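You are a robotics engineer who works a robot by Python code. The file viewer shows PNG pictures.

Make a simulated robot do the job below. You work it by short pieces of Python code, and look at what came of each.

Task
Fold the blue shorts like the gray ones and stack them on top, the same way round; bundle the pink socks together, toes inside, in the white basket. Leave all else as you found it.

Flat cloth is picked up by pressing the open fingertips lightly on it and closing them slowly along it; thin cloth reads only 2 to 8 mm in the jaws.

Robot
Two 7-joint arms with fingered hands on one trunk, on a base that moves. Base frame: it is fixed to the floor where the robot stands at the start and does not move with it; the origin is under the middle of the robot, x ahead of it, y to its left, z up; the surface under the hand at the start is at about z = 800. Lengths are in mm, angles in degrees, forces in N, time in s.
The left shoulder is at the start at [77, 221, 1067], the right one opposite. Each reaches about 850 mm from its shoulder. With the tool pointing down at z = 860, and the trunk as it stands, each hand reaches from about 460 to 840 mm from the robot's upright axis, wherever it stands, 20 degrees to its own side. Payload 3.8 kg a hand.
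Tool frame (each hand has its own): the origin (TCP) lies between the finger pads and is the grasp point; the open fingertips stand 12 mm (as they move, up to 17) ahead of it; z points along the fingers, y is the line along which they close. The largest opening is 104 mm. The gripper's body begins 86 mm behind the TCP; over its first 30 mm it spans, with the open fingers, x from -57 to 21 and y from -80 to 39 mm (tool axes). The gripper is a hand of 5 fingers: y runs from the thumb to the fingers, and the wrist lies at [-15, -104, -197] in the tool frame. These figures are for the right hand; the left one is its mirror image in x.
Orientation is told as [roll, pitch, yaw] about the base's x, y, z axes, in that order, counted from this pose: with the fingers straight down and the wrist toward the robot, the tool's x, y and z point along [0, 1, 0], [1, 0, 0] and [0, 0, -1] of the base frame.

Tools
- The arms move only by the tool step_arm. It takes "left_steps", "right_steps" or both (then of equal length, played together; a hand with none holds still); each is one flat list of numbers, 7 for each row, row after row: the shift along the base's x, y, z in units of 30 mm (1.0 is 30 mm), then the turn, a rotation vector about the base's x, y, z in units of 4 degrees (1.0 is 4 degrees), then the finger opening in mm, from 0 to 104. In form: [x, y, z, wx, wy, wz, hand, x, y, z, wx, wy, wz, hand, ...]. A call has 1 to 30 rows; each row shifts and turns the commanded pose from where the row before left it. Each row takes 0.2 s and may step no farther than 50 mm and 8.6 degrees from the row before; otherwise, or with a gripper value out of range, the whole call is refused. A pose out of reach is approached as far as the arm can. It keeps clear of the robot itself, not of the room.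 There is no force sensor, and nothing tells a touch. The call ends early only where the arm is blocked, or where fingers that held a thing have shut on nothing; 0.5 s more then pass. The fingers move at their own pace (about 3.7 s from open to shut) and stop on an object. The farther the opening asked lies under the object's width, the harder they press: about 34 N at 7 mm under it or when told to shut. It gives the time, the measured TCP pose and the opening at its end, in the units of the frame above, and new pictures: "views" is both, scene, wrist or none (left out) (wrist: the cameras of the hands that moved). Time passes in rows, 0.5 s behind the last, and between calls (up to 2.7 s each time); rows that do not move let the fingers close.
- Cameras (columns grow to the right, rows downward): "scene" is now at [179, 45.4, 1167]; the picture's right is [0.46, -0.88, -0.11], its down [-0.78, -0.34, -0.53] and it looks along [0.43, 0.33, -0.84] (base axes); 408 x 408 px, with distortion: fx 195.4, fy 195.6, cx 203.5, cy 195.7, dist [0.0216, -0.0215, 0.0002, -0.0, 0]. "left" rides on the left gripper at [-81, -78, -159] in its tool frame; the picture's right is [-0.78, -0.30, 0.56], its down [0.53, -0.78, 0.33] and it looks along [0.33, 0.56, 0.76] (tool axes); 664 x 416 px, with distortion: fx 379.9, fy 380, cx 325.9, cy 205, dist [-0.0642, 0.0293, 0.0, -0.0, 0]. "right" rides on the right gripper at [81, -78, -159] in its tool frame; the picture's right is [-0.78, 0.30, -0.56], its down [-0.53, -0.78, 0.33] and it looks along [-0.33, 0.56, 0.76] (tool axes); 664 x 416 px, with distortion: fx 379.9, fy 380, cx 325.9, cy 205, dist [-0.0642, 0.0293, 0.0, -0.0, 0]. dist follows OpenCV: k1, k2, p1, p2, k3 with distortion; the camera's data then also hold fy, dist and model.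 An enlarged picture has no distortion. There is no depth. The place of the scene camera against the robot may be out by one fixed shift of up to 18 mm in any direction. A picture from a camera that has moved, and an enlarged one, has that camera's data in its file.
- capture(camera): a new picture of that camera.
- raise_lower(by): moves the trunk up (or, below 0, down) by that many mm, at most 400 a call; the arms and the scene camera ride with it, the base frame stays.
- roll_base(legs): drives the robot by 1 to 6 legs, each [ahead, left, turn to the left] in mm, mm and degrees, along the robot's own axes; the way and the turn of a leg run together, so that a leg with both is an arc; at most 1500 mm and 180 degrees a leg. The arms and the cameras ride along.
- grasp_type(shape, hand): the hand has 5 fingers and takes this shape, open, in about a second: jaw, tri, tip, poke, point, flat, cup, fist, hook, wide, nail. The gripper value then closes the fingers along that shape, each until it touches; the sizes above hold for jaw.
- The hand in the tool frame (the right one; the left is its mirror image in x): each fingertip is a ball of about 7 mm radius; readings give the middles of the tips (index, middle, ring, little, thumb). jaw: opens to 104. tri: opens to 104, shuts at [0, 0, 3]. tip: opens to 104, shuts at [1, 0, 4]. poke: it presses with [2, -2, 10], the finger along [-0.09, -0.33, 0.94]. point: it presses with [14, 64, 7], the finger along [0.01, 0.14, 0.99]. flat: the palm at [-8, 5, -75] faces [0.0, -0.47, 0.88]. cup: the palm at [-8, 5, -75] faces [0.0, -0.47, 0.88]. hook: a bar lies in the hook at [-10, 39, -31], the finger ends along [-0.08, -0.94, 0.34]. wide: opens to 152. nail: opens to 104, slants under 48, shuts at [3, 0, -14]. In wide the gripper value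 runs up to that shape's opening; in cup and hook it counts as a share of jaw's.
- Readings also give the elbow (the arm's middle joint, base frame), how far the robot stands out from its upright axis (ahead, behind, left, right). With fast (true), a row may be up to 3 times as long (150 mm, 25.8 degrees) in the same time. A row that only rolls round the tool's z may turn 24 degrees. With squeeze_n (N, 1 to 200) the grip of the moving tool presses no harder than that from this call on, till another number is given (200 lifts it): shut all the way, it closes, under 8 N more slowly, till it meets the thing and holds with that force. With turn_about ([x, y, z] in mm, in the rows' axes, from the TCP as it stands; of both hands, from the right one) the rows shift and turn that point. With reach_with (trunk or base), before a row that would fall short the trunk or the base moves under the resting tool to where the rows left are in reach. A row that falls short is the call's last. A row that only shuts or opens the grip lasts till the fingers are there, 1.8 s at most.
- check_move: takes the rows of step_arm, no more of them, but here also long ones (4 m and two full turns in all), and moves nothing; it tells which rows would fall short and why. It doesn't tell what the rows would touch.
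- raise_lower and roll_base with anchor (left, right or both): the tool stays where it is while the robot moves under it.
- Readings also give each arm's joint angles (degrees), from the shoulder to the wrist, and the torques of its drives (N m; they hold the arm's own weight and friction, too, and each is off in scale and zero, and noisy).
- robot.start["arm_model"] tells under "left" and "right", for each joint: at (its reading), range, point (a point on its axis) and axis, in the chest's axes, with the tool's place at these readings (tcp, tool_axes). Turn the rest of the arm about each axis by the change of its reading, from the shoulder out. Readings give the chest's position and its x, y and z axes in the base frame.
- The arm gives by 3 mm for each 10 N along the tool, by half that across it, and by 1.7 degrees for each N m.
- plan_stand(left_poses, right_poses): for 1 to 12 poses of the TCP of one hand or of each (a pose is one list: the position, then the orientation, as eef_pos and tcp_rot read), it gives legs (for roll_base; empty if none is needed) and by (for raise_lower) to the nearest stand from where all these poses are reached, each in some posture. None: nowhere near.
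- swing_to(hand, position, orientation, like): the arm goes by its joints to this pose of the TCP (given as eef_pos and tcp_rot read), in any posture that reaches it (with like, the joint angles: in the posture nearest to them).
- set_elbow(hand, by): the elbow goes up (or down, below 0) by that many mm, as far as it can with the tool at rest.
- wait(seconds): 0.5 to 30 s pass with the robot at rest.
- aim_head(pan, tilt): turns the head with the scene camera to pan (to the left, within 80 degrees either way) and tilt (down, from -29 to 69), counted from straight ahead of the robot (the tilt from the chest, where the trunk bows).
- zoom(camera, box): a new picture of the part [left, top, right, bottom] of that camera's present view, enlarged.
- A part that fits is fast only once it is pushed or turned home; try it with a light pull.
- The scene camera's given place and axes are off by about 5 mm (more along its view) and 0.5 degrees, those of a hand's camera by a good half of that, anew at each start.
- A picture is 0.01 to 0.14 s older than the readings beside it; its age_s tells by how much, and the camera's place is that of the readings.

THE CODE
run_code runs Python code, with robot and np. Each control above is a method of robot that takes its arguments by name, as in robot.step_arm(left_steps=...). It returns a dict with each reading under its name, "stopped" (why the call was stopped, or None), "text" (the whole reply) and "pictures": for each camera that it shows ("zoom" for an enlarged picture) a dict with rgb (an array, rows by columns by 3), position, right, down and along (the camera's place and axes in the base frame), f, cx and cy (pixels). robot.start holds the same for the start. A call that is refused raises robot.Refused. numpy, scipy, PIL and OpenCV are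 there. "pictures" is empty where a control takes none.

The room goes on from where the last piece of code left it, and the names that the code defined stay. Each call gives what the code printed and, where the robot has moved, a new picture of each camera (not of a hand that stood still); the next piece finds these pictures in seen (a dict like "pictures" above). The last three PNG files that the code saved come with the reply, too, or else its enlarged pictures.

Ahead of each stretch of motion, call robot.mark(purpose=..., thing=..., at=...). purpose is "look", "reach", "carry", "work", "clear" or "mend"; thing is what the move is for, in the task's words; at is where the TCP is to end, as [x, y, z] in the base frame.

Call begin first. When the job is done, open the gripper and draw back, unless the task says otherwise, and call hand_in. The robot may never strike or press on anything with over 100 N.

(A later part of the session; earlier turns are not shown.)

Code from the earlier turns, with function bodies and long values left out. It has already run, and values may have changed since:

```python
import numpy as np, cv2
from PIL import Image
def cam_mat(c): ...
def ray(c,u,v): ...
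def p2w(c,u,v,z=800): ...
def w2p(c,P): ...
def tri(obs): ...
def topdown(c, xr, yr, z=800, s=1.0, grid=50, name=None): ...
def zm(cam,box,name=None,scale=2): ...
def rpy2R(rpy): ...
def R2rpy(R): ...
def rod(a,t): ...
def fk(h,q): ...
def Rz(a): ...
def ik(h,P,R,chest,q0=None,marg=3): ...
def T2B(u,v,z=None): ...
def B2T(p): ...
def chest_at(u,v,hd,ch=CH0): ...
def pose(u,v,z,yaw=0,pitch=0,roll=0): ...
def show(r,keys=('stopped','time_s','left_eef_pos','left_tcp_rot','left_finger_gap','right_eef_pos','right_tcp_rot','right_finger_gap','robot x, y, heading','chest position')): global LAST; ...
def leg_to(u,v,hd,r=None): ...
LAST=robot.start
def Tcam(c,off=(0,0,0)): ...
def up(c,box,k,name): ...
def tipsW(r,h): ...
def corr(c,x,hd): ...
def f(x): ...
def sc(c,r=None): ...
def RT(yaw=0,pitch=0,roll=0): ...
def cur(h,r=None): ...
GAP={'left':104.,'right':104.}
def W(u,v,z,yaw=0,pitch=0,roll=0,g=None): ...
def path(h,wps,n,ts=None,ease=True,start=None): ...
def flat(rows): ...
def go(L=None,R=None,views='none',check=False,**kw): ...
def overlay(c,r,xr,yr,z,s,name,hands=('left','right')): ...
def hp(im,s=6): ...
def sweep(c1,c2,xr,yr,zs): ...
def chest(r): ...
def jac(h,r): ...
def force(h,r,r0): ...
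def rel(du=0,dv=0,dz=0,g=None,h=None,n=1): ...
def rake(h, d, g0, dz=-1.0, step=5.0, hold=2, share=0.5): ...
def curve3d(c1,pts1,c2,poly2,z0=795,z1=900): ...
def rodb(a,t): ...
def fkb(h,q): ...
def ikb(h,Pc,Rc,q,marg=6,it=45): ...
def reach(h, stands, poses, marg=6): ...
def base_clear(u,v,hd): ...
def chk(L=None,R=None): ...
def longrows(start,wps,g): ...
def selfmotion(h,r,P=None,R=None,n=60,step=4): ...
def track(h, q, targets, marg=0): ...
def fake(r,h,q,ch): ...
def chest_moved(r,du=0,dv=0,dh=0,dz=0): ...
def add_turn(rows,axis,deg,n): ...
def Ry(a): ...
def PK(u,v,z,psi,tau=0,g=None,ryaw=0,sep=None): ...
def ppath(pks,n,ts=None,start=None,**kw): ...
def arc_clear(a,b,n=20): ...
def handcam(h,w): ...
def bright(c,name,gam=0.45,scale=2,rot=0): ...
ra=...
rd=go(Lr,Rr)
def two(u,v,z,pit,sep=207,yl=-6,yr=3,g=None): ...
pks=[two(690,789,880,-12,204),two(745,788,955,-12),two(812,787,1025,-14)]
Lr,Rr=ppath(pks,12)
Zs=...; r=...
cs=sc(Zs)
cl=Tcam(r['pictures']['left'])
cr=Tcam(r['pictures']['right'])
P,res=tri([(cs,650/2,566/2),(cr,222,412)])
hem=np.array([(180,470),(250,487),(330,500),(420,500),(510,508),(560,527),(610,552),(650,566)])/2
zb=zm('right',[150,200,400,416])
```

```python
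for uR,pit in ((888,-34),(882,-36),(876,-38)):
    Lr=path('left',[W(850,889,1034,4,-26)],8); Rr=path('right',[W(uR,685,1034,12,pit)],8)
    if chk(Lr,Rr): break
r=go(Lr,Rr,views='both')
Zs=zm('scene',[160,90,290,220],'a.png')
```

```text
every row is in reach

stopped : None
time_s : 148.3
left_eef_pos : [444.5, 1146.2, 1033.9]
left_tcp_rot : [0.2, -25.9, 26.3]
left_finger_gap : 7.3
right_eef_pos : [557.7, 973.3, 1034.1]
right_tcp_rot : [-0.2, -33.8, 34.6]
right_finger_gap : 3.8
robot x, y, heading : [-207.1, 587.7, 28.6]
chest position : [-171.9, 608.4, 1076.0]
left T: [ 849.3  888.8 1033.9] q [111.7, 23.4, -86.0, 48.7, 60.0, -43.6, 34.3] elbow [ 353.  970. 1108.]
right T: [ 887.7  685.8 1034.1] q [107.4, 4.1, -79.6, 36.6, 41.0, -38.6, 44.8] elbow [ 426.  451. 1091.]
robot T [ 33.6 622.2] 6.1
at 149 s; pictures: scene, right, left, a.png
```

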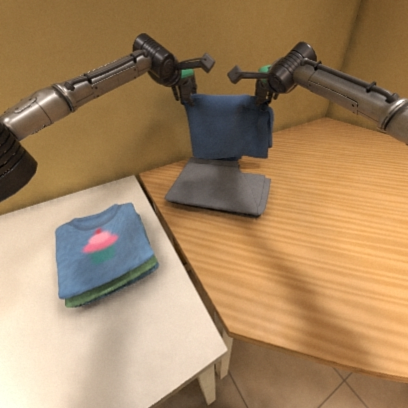

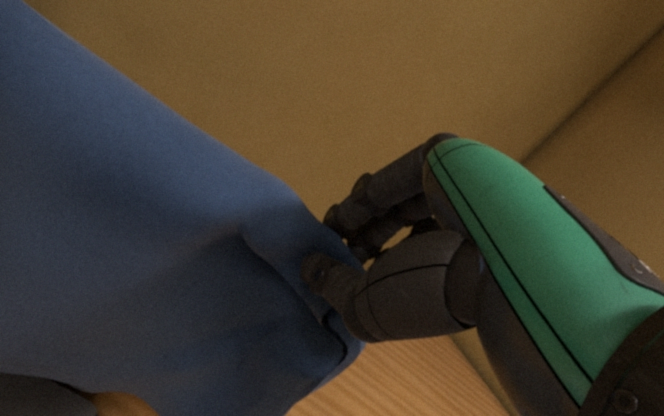

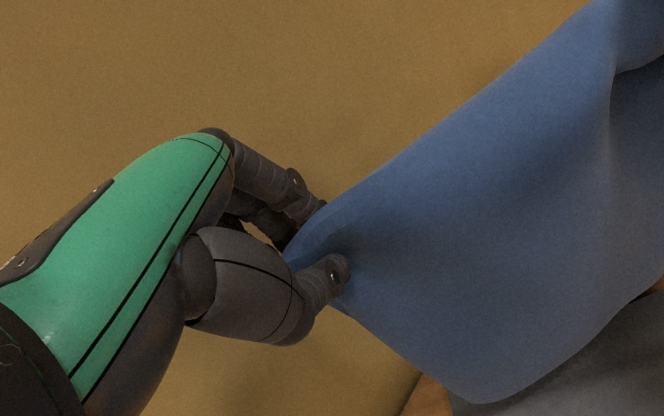

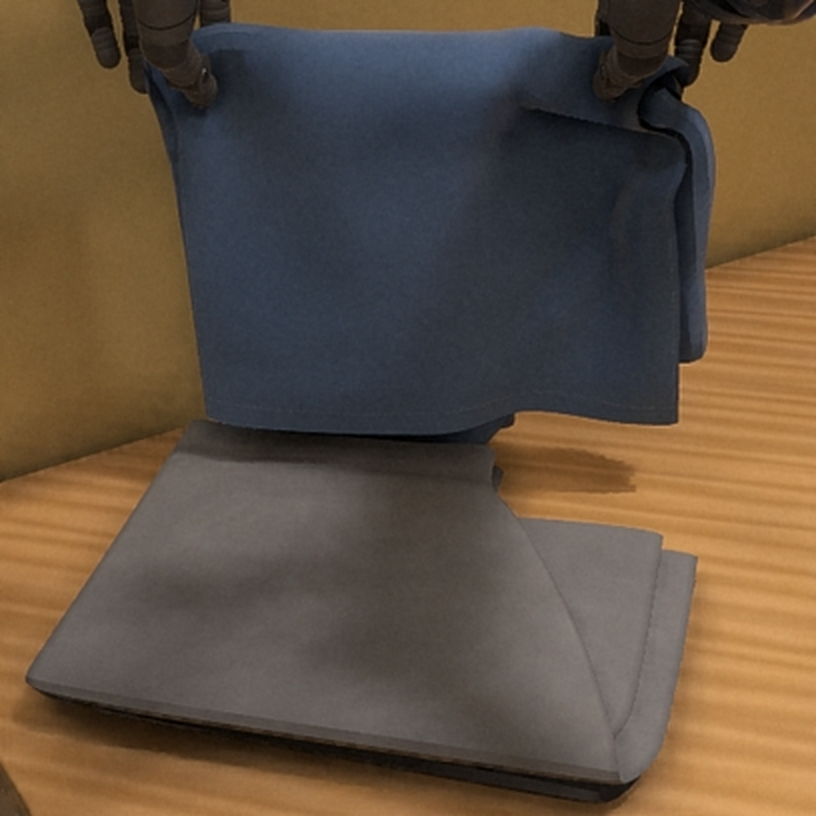

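```python
ts=[0.1,0.28,0.48,0.68,0.87,1]
Lr=path('left',[W(847,889,1013,4,-26),W(808,889,1003,2,-25),W(757,890,976,0,-24),W(710,890,934,-3,-23),W(676,891,884,-5,-22),W(660,891,855,-6,-22)],20,ts=ts)
Rr=path('right',[W(880,686,1006,12,-33),W(826,686,996,11,-30),W(764,686,970,9,-27),W(711,686,930,7,-24),W(675,686,882,5,-22),W(658,686,855,4,-22)],20,ts=ts)
if chk(Lr,Rr):
    r=go(Lr,Rr,views='both')
    Zs=zm('scene',[160,120,290,250],'a.png')
    zb=zm('right',[200,200,420,416]); bright(zb,'b.png',0.6,1)
```

```text
every row is in reach

stopped : None
time_s : 154.5
left_eef_pos : [268.3, 1076.1, 855.6]
left_tcp_rot : [-0.2, -21.7, 16.3]
left_finger_gap : 7.0
right_eef_pos : [346.5, 885.2, 856.0]
right_tcp_rot : [0.0, -22.4, 26.6]
right_finger_gap : 3.8
robot x, y, heading : [-207.1, 587.7, 28.6]
chest position : [-171.9, 608.3, 1075.2]
left T: [659.7 891.5 855.6] q [95.7, 61.9, -91.2, 107.5, 36.3, -39.7, 59.2] elbow [ 223. 1111. 1043.]
right T: [658.9 685.2 856. ] q [95.1, 26.6, -91.6, 102.6, 21.8, -78.3, 87.2] elbow [ 417.  337. 1024.]
robot T [ 33.6 622.2] 6.1
at 154 s; pictures: scene, right, left, a.png, b.png
```

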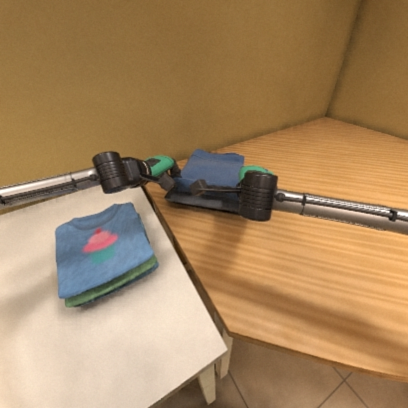

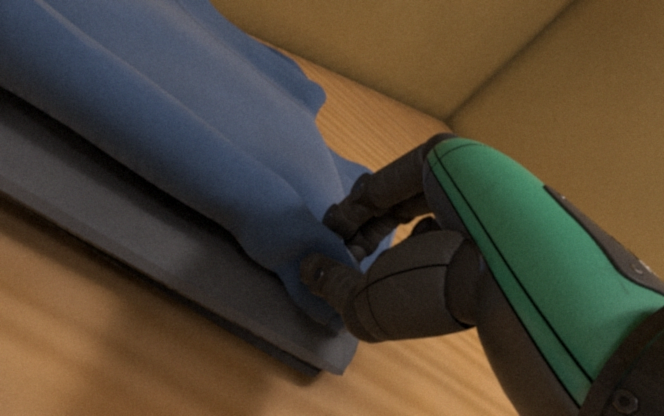

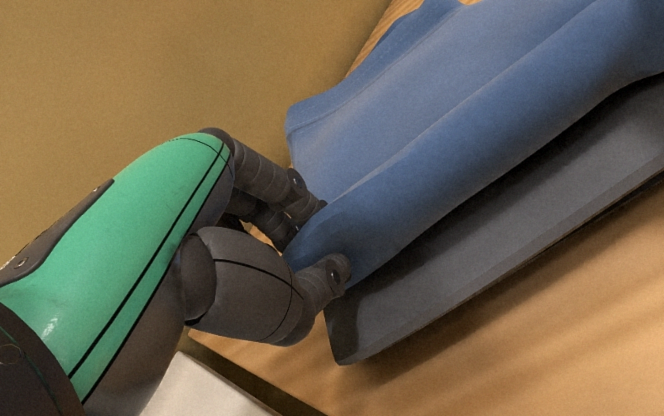

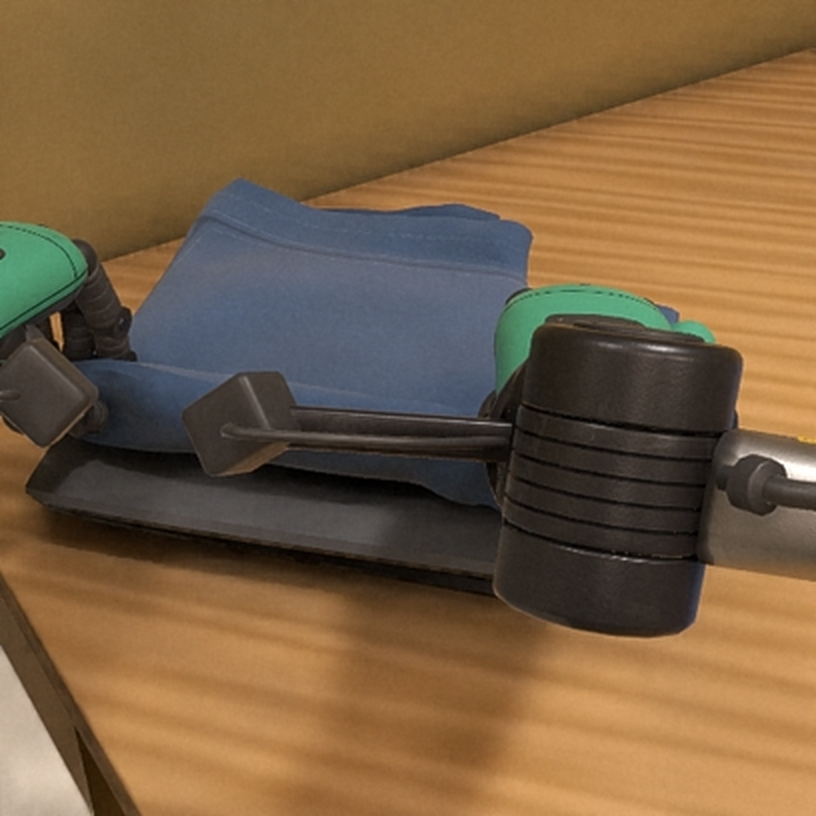

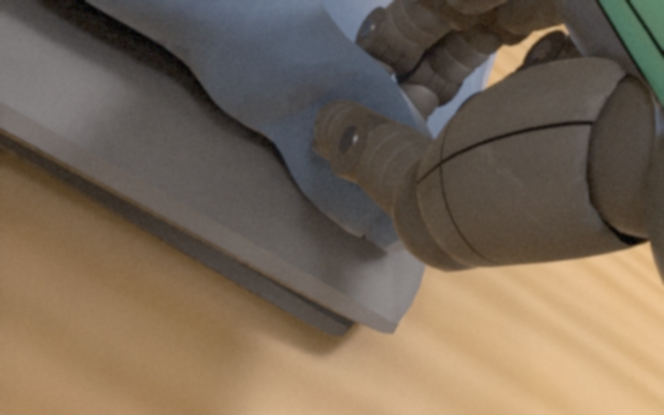

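```python
cs=sc(Zs); cl=Tcam(r['pictures']['left']); cr=Tcam(r['pictures']['right'])
P,res=tri([(cs,238/2,180/2),(cl,289,106)]); print('waist left',P.round(),np.round(res,1))
robot.mark(purpose='clear',thing='blue shorts',at=list(T2B(650,450,950)))
ts=[0.45,0.72,1]
Lr=path('left',[W(652,891,856,-6,-22),W(620,891,862,-6,-22),W(585,891,905,-6,-16)],15,ts=ts,ease=False)
Rr=path('right',[W(651,686,856,4,-22),W(619,686,862,4,-22),W(585,682,905,4,-16)],15,ts=ts,ease=False)
for rows in (Lr,Rr):
    for i,x in enumerate(rows): x[6]=min(42.,14.+5*i)
GAP['left']=GAP['right']=42.
Lr+=path('left',[W(555,850,950,-12,-8),W(520,790,965,-22,0,g=40)],11,ts=[0.45,1],start=W(585,891,905,-6,-16)[:2])
Rr+=path('right',[W(605,590,935,10,-10),W(640,470,935,14,-6,g=40)],11,ts=[0.45,1],start=W(585,682,905,4,-16)[:2])
if chk(Lr,Rr):
    r=go(Lr,Rr,views='both')
    Zs=zm('scene',[160,120,280,240],'a.png')
    za=zm('right',[0,0,260,220],'b.png',2)
    topdown(Tcam(r['pictures']['left']),(550,1000),(550,1000),z=838,s=2,grid=50,name='c.png');
```

```text
waist left [882. 887. 870.] [1.1 1.1]
every row is in reach

stopped : None
time_s : 160.7
left_eef_pos : [177.8, 929.0, 964.3]
left_tcp_rot : [0.2, -0.3, 0.8]
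left_finger_gap : 40.9
right_eef_pos : [410.2, 678.9, 934.3]
right_tcp_rot : [-0.2, -5.7, 36.2]
right_finger_gap : 39.5
robot x, y, heading : [-207.1, 587.7, 28.6]
chest position : [-172.2, 607.6, 1076.5]
left T: [519.8 790.2 964.3] q [112.3, 58.7, -82.5, 122.4, 79.0, -70.4, 39.1] elbow [ 236. 1103. 1098.]
right T: [638.8 470.2 934.3] q [98.9, 64.4, -75.6, 113.6, 63.1, -68.3, 44.7] elbow [ 314.  178. 1062.]
robot T [ 33.6 622.2] 6.1
at 161 s; pictures: scene, right, left, a.png, b.png, c.png
```

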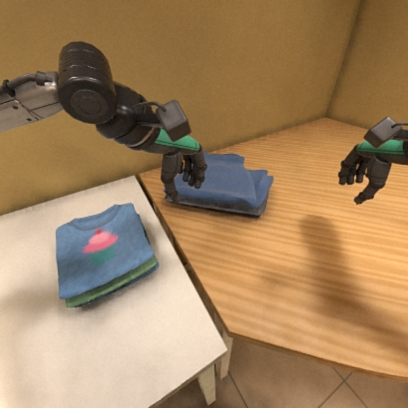

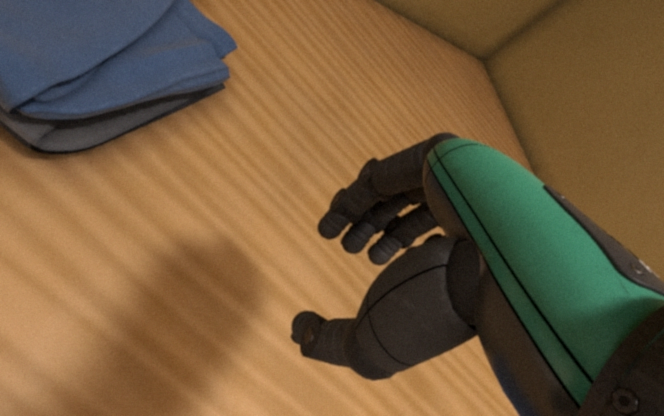

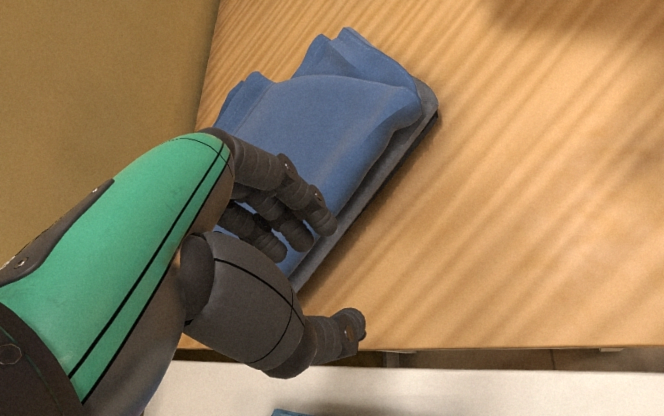

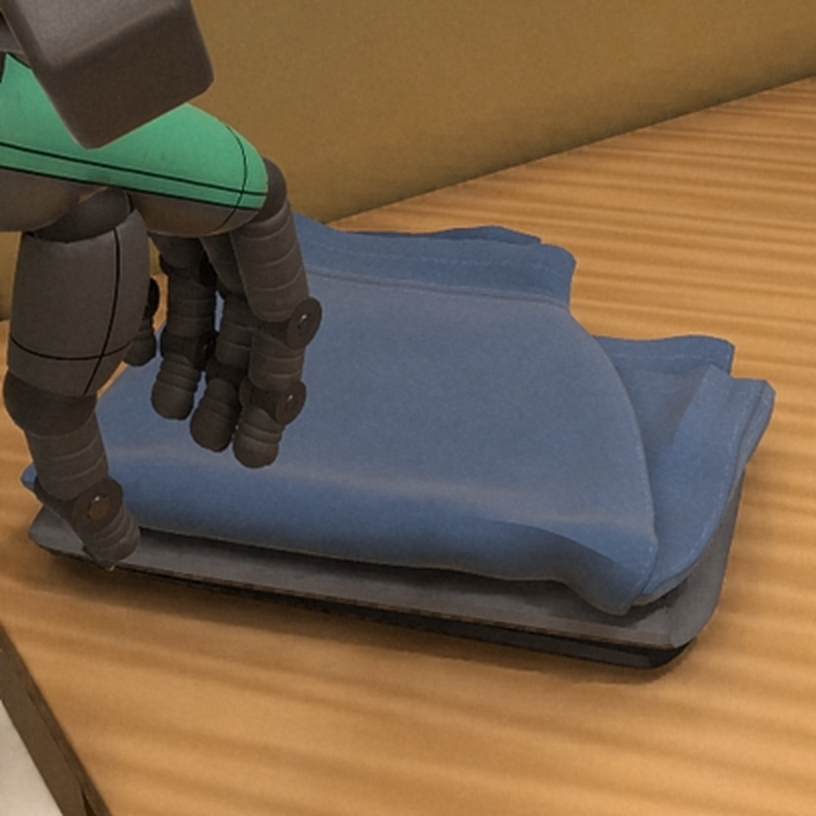

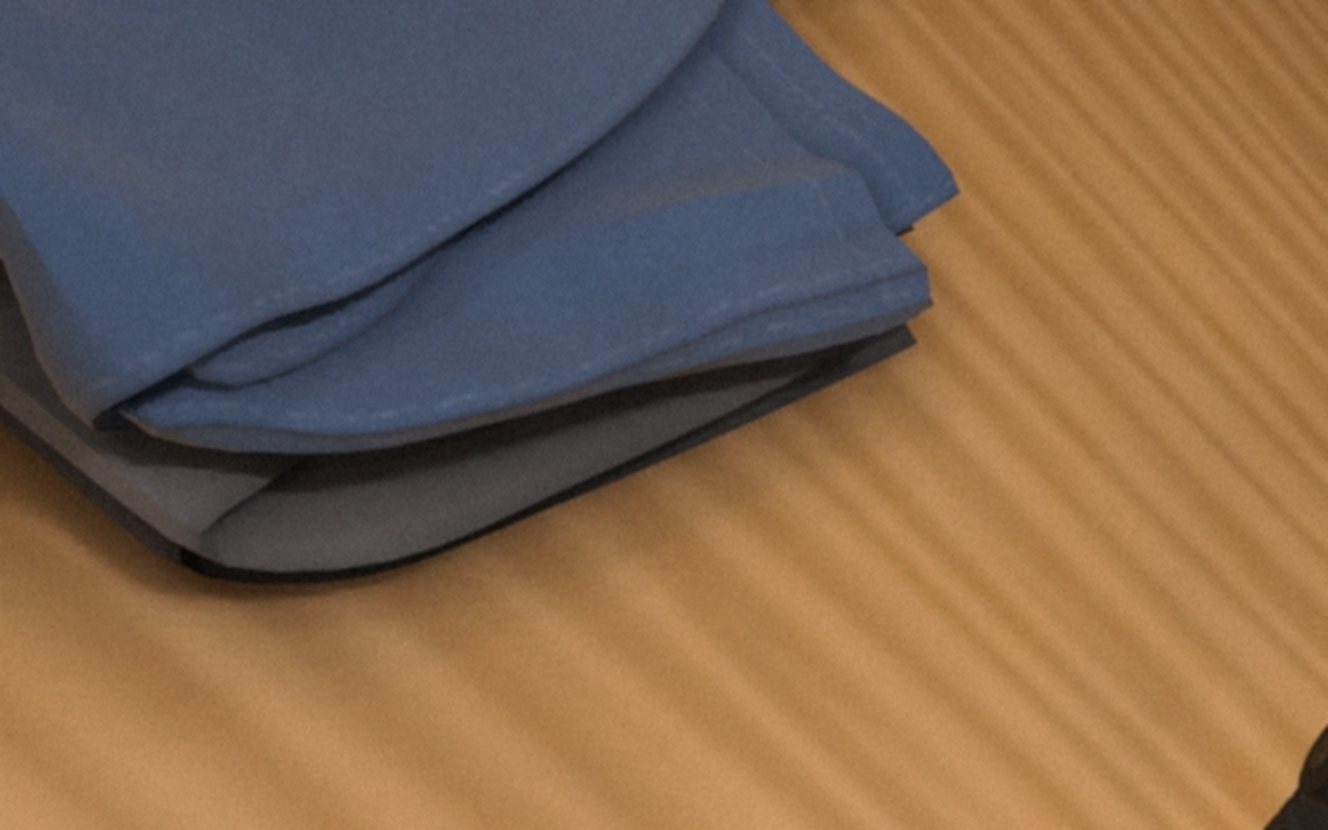

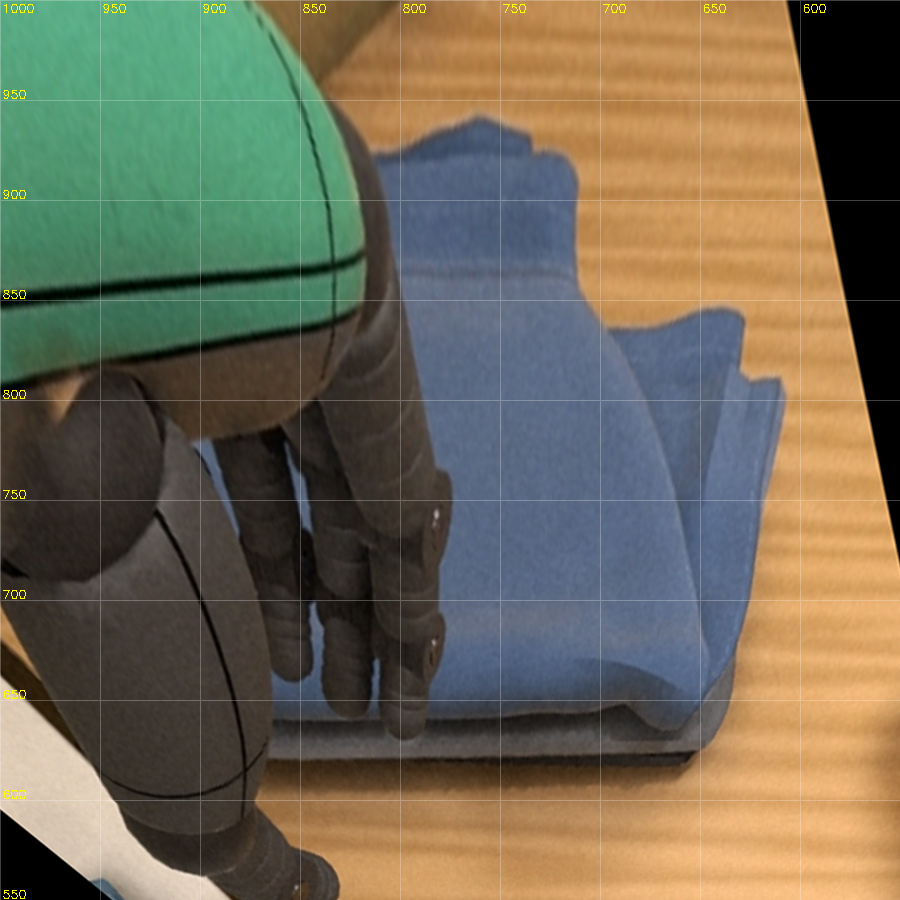

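```python
tgt=(48,-40,-7)
print(arc_clear((33.6,622.2,6.1),tgt))
robot.mark(purpose='reach',thing='pink socks',at=list(T2B(764,-318,812)))
robot.aim_head(pan=-8,tilt=32)
r=robot.roll_base(legs=[leg_to(*tgt)]); show(r); print(r['text'][-80:])
Zs=zm('scene',[110,90,320,300],'a.png')
topdown(sc(Zs),(350,1100),(-450,100),z=804,s=1.4,grid=50,name='c.png');
```

```text
[46, 44, 41, 38, 35, 31, 26, 27, 48, 79, 114, 149, 117, 87, 64, 54, 56, 58, 60, 61]
stopped : None
time_s : 166.1
left_eef_pos : [511.3, 225.6, 964.7]
left_tcp_rot : [0.2, -0.3, -12.9]
left_finger_gap : 40.9
right_eef_pos : [677.2, -72.1, 934.0]
right_tcp_rot : [-0.2, -5.7, 22.5]
right_finger_gap : 39.5
robot x, y, heading : [56.2, -15.0, 14.8]
chest position : [94.4, -3.1, 1076.6]
left T: [558.7  12.8 964.7] q [112.4, 58.6, -82.4, 122.4, 79.0, -70.5, 39.1] elbow [ 357.  384. 1098.]
right T: [ 598.1 -325.8  934. ] q [98.9, 64.4, -75.6, 113.6, 63.0, -68.4, 44.7] elbow [ 213. -531. 1062.]
robot T [ 46.2 -35.4] -7.7
[-0.2584, 0.966, 0.0006], [0.2283, 0.0604, 0.9717]]
head pan, tilt: [-7.9, 32.0]
at 166 s; pictures: scene, right, left, a.png, c.png
```

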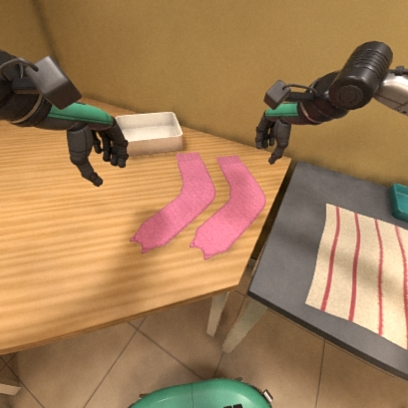

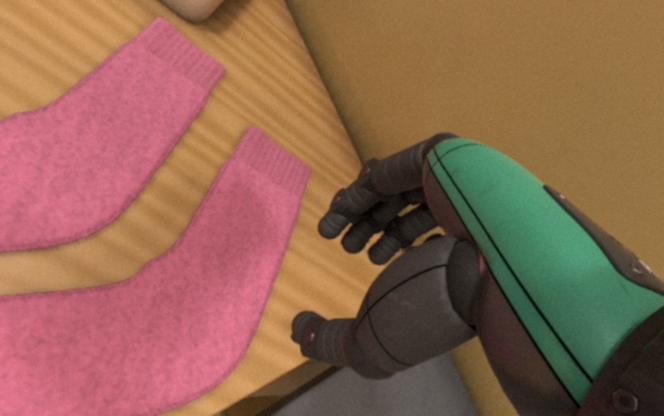

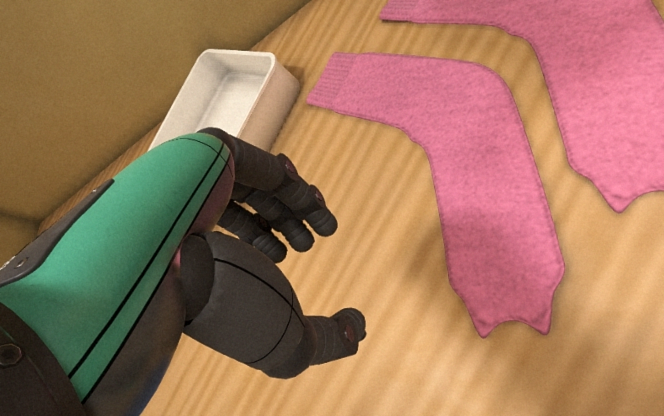

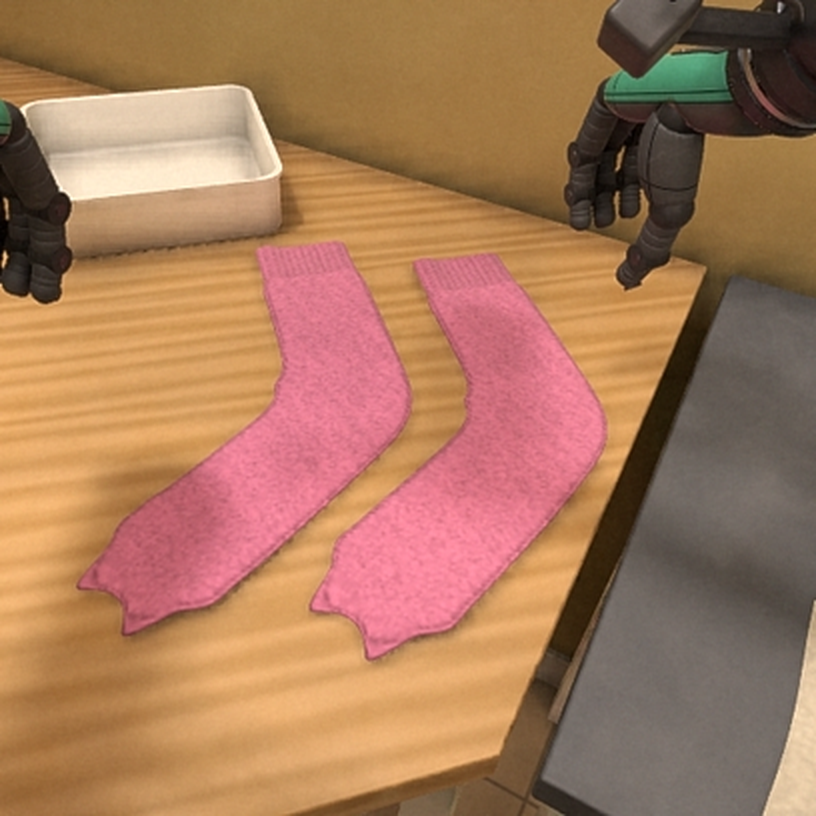

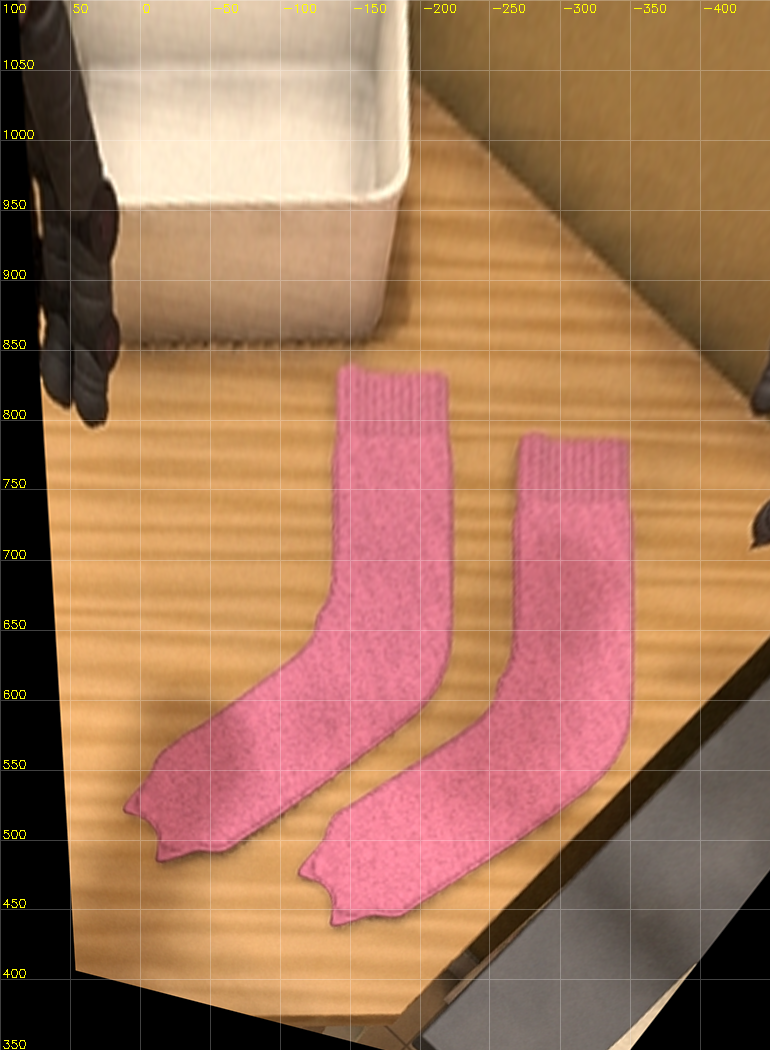

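```python
S6=dict(seen)
za=zm('left',[430,220,600,360],'a.png',1); zb=zm('right',[130,0,330,210],'b.png',1)
a=topdown(Tcam(S6['left']),(400,900),(-380,50),z=804,s=1.4,grid=50); b=topdown(Tcam(S6['right']),(400,900),(-380,50),z=804,s=1.4,grid=50)
Image.fromarray(np.concatenate([a,b],1)).save('c.png')
```

```text
at 166 s; pictures: a.png, b.png, c.png
```

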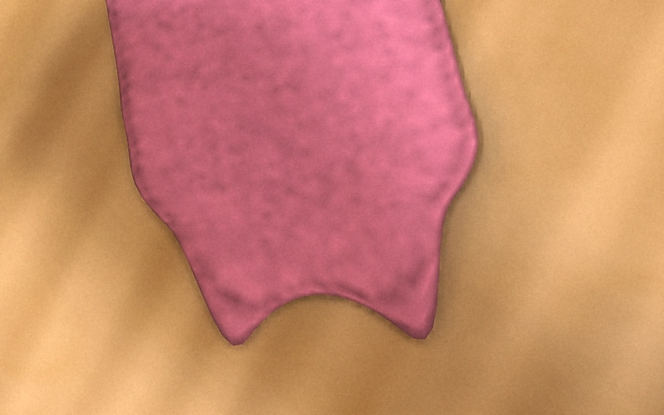

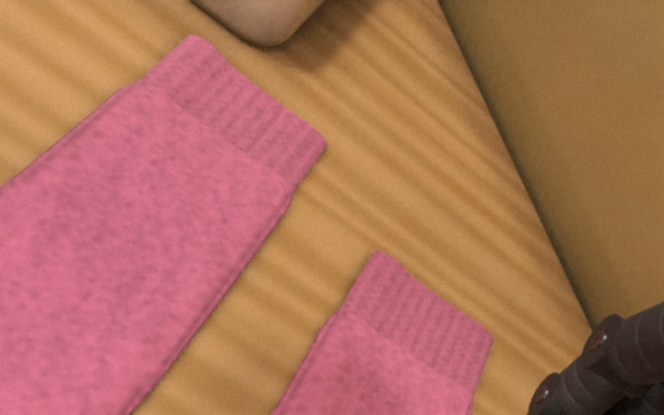

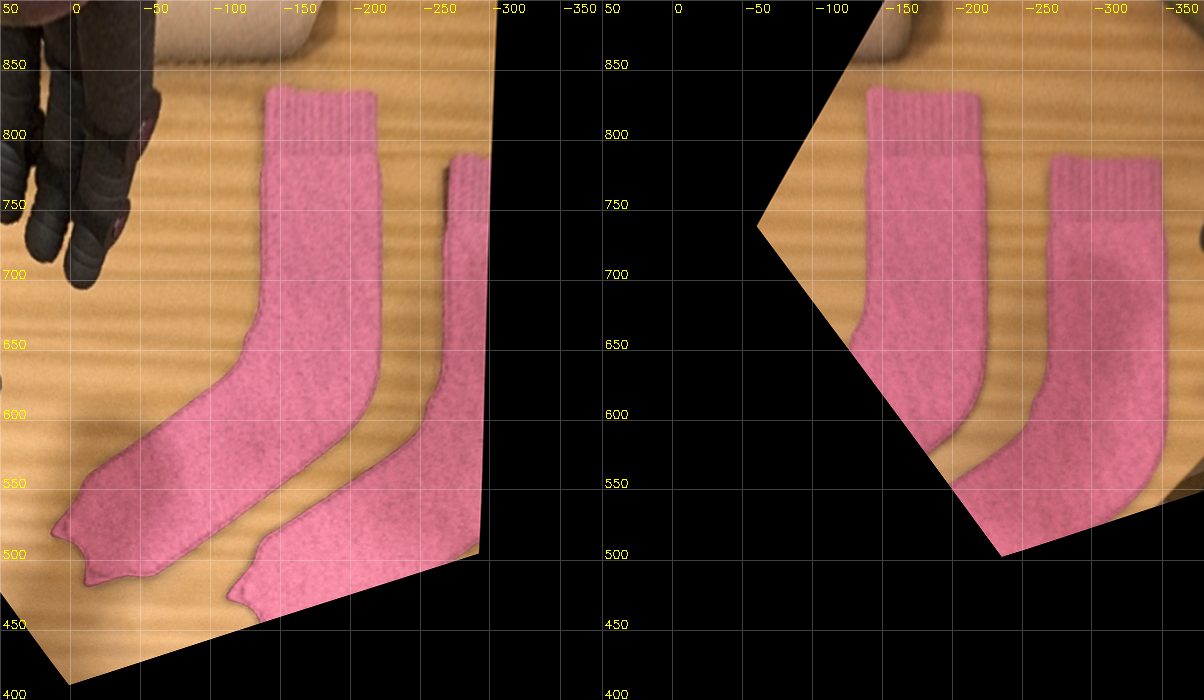

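```python
ts=[0.62,0.84,1]
Lr=path('left',[W(480,-135,880,-54,-4),W(472,-153,832,-57,-5,g=36),W(472,-153,809,-57,-5)],14,ts=ts)
Rr=path('right',[W(748,-316,880,-16,2),W(762,-314,832,-20,3,g=36),W(762,-314,809,-20,3)],14,ts=ts)
L2=longrows(W(472,-153,809,-57,-5)[:2],[W(480,-163,890,-57,-5),W(527,-40,890,-57,-5),W(527,-40,818,-57,-5)],36)
R2=longrows(W(762,-314,809,-20,3)[:2],[W(745,-310,890,-20,0),W(792,-178,890,-20,0),W(792,-178,818,-20,0),W(809,-183,812,-20,4)][:3],36)
if chk(Lr+L2,Rr+R2):
    ra=LAST
    rb=go(Lr,Rr,views='both')
    for h in('left','right'): print(h,np.array([B2T(p) for p in tipsW(rb,h)]).round(1))
    zm('left',[230,170,480,400],'a.png',1);zm('right',[200,170,450,416],'b.png',1);
```

```text
every row is in reach

stopped : None
time_s : 169.4
left_eef_pos : [493.8, 39.7, 812.2]
left_tcp_rot : [0.0, -4.9, -34.8]
left_finger_gap : 36.8
right_eef_pos : [824.2, 2.3, 811.4]
right_tcp_rot : [0.0, 2.7, 2.5]
right_finger_gap : 36.0
robot x, y, heading : [56.1, -14.8, 14.8]
chest position : [93.4, -2.3, 1076.1]
left T: [ 471.4 -152.3  812.2] q [96.7, 34.9, -95.5, 122.7, 49.2, -54.4, 50.0] elbow [ 424.  284. 1033.]
right T: [ 762.3 -313.3  811.4] q [94.0, 25.0, -81.2, 55.8, 55.1, -64.5, 48.7] elbow [ 355. -395. 1024.]
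robot T [ 46.2 -35.1] -7.7
left [[ 480.3 -176.9  810.6]
 [ 495.  -167.5  810.4]
 [ 509.4 -158.7  814.7]
 [ 522.1 -152.   826.3]
 [ 458.1 -131.   806.7]]
right [[ 787.7 -315.8  806.6]
 [ 782.3 -332.7  806.3]
 [ 777.  -348.1  810.6]
 [ 775.  -362.6  822.5]
 [ 738.2 -304.2  809.9]]
at 170 s; pictures: scene, right, left, a.png, b.png
```

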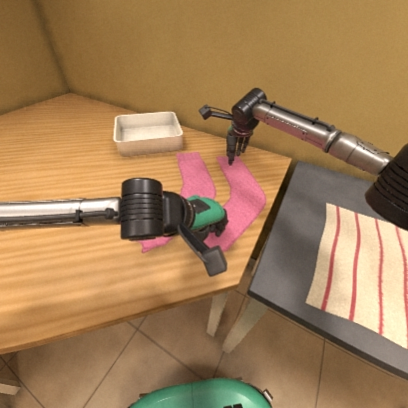

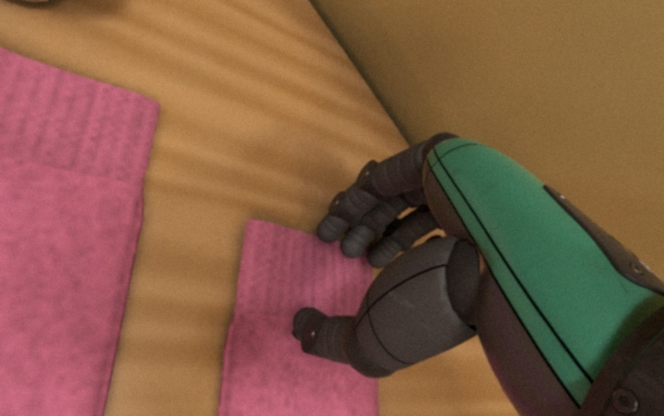

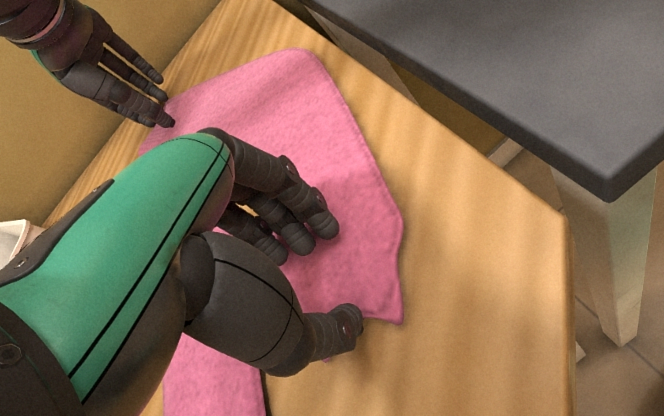

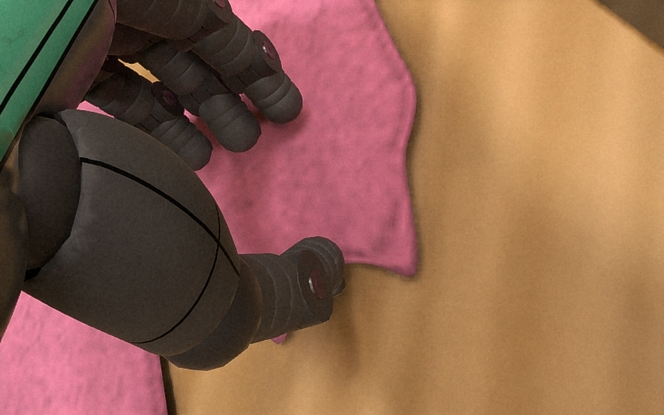

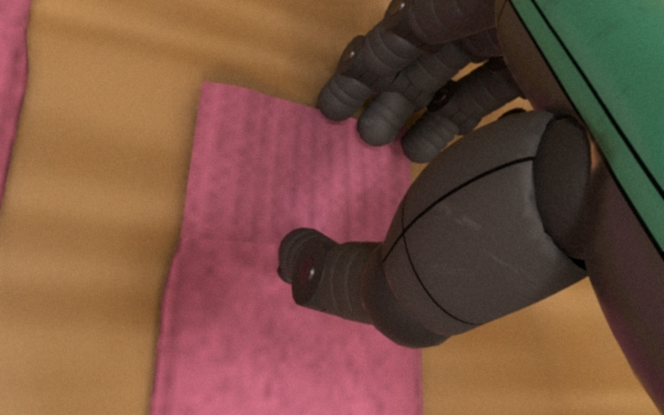

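```python
def dirv(a): return (np.cos(np.radians(a)),np.sin(np.radians(a)))
rd=go(rake('left',dirv(-57),36,dz=-1,share=0.42,hold=4),rake('right',dirv(160),36,dz=-1,share=0.6,hold=4))
for h in('left','right'): print(h,force(h,rd,rb),rd[h+'_fingertips'])
zm('left',[230,170,480,400],'a.png',1);zm('right',[200,170,450,416],'b.png',1);
```

```text
stopped : None
time_s : 172.0
left_eef_pos : [503.4, 33.1, 810.9]
left_tcp_rot : [0.1, -5.1, -34.7]
left_finger_gap : 0.0
right_eef_pos : [806.3, 1.8, 810.4]
right_tcp_rot : [0.1, 2.8, 2.5]
right_finger_gap : 0.0
robot x, y, heading : [56.1, -14.8, 14.8]
chest position : [93.2, -2.3, 1077.1]
left T: [ 477.7 -162.1  810.9] q [96.3, 32.9, -95.4, 120.2, 49.1, -54.0, 49.7] elbow [ 427.  276. 1032.]
right T: [ 745.6 -306.9  810.4] q [94.1, 28.4, -83.1, 62.9, 55.0, -65.7, 52.7] elbow [ 346. -409. 1027.]
robot T [ 46.2 -35.1] -7.7
left [ 1.1 -2.7 -1. ] [[-5.8, 5.7, 4.7], [10.9, 1.0, 4.0], [28.3, -0.5, 0.8], [41.1, 2.4, -13.0], [1.5, -0.2, 2.4]]
right [ 2.2  0.7 -1.1] [[6.1, 6.0, 4.5], [-9.4, 1.0, 3.5], [-28.6, 0.8, -0.1], [-42.8, 2.5, -12.1], [-1.0, 0.1, 3.1]]
at 173 s; pictures: scene, right, left, a.png, b.png
```

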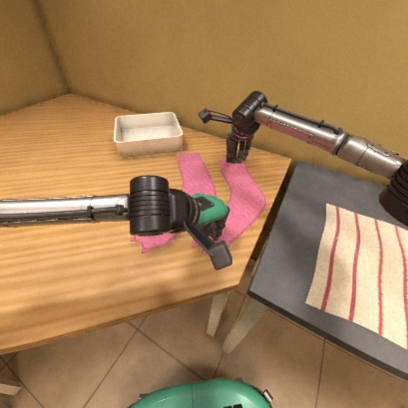

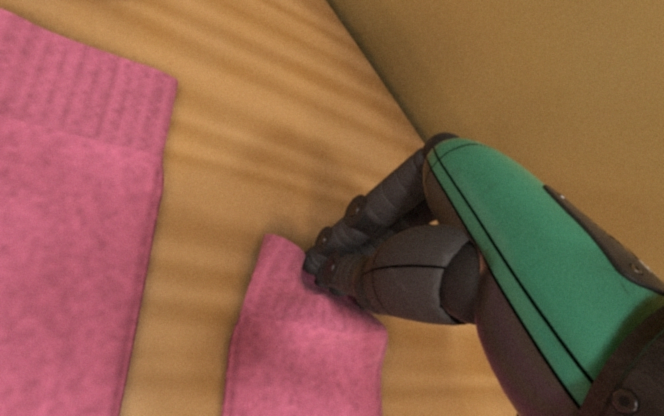

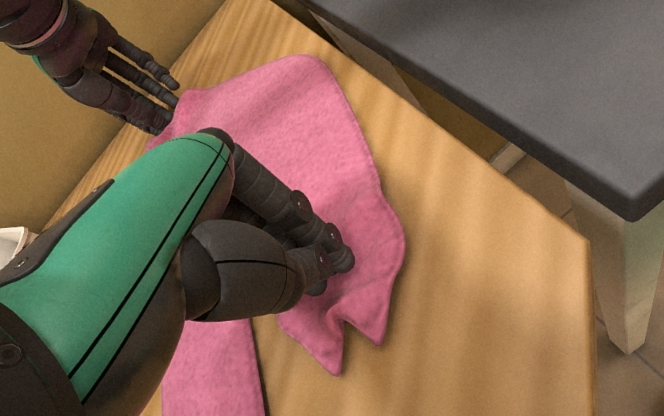

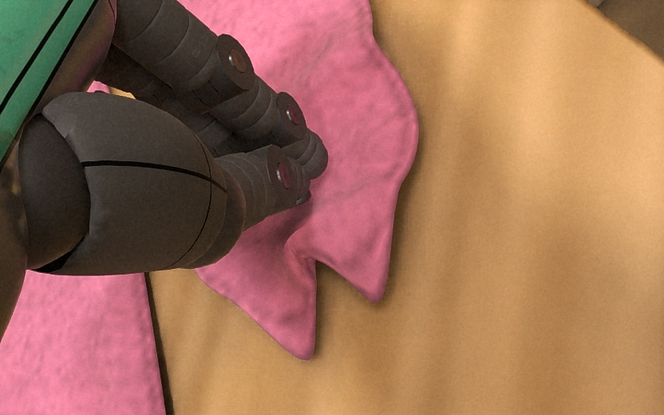

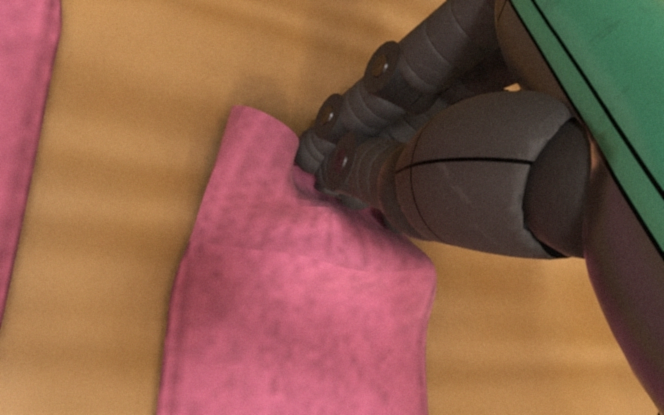

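```python
r=go(rel(0,0,24,h='left',n=3),rel(0,0,24,h='right',n=3))
print(r['left_fingertips'],r['right_fingertips'])
zm('left',[230,170,480,400],'a.png',1);zm('right',[200,170,450,416],'b.png',1);zm('scene',[205,130,275,200],'c.png',1);
```

```text
stopped : stopped in row 2 (left hand): the held thing left the tool; the commanded pose is now the measured one
time_s : 175.2
left_eef_pos : [503.2, 33.4, 818.8]
left_tcp_rot : [0.1, -4.9, -34.7]
left_finger_gap : 0.0
right_eef_pos : [806.4, 1.0, 818.7]
right_tcp_rot : [0.0, 3.0, 2.5]
right_finger_gap : 0.0
robot x, y, heading : [56.1, -14.8, 14.8]
chest position : [94.0, -2.4, 1076.9]
left T: [ 477.7 -161.7  818.8] q [97.1, 33.2, -94.6, 120.7, 50.5, -54.8, 49.3] elbow [ 427.  276. 1035.]
right T: [ 745.4 -307.7  818.7] q [94.8, 28.7, -82.6, 63.4, 55.4, -66.8, 52.4] elbow [ 346. -412. 1030.]
robot T [ 46.2 -35.1] -7.7
[[-6.5, 4.1, 5.2], [11.4, 0.0, 2.4], [28.3, -0.5, 0.8], [41.1, 2.4, -13.0], [0.3, 7.0, -0.3]] [[7.5, 5.3, 5.2], [-9.4, 1.0, 3.5], [-28.6, 0.8, -0.1], [-42.8, 2.5, -12.1], [-1.2, 1.9, 2.3]]
at 176 s; pictures: scene, right, left, a.png, b.png, c.png
```

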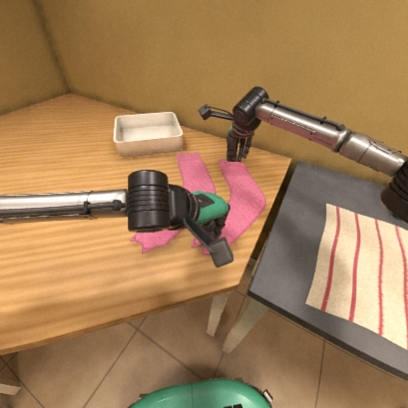

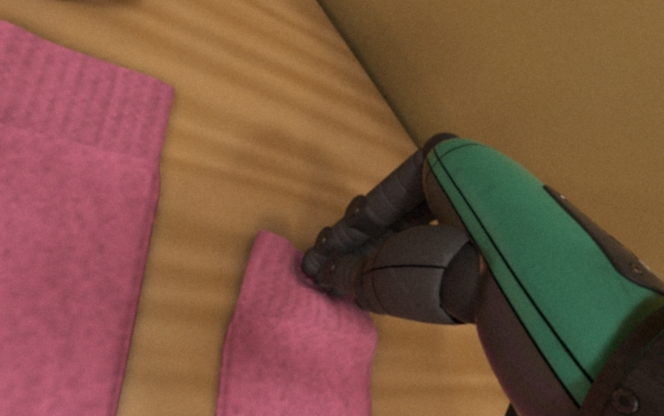

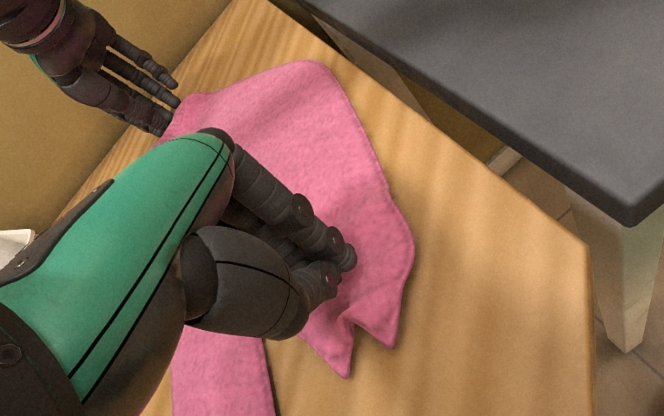

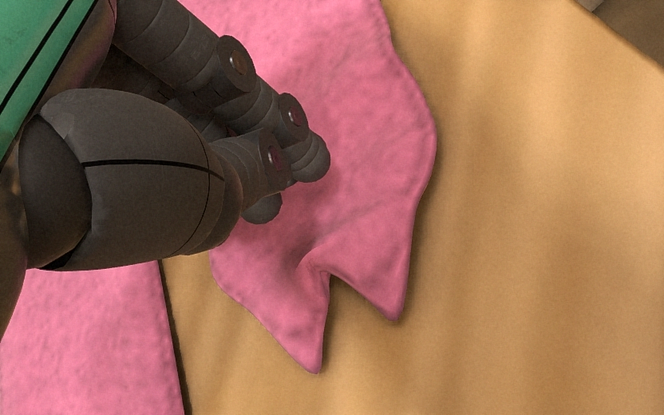

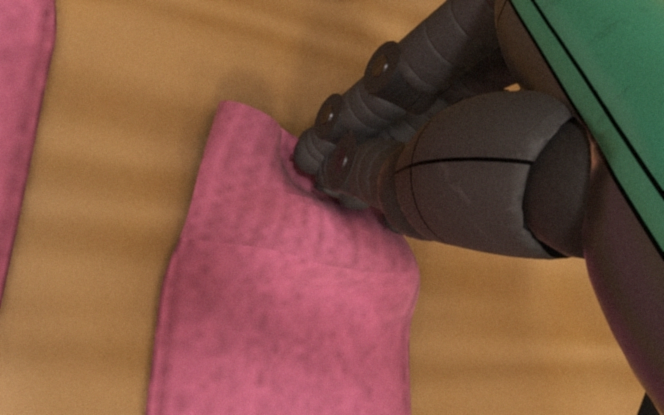

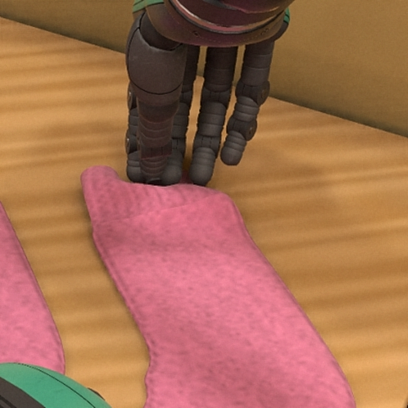

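```python
robot.mark(purpose='mend',thing='pink socks',at=list(T2B(480,-162,811)))
Lr=path('left',[W(478,-160,836,-57,-4,g=70)],13,ease=False)
for i,x in enumerate(Lr): x[6]=min(70.,14.+5.5*i)
Rr=rel(0,0,18,h='right',n=4)+rel(h='right',n=9)
r=go(Lr,Rr,views='both')
print(r['right_fingertips'])
overlay(Tcam(r['pictures']['left']),r,(400,600),(-280,-60),804,4,'a.png',hands=('left',))
zm('right',[200,170,450,416],'b.png',1);zm('scene',[205,130,275,200],'c.png',1);
```

```text
stopped : None
time_s : 179.9
left_eef_pos : [503.7, 34.8, 835.4]
left_tcp_rot : [0.1, -4.1, -34.7]
left_finger_gap : 68.2
right_eef_pos : [807.0, -0.1, 836.2]
right_tcp_rot : [0.0, 3.0, 2.5]
right_finger_gap : 0.0
robot x, y, heading : [56.1, -14.8, 14.8]
chest position : [94.2, -2.3, 1076.9]
left T: [ 478.7 -160.6  835.4] q [98.8, 33.1, -93.0, 120.8, 54.3, -56.5, 47.9] elbow [ 428.  276. 1044.]
right T: [ 745.5 -308.9  836.2] q [96.0, 29.1, -81.6, 64.0, 56.0, -68.6, 51.5] elbow [ 346. -413. 1036.]
robot T [ 46.2 -35.1] -7.7
[[7.9, 2.9, 4.0], [-10.9, 3.1, 4.1], [-27.4, 2.6, -0.4], [-42.8, 5.4, -12.8], [-1.2, -4.7, 1.8]]
at 180 s; pictures: scene, right, left, a.png, b.png, c.png
```

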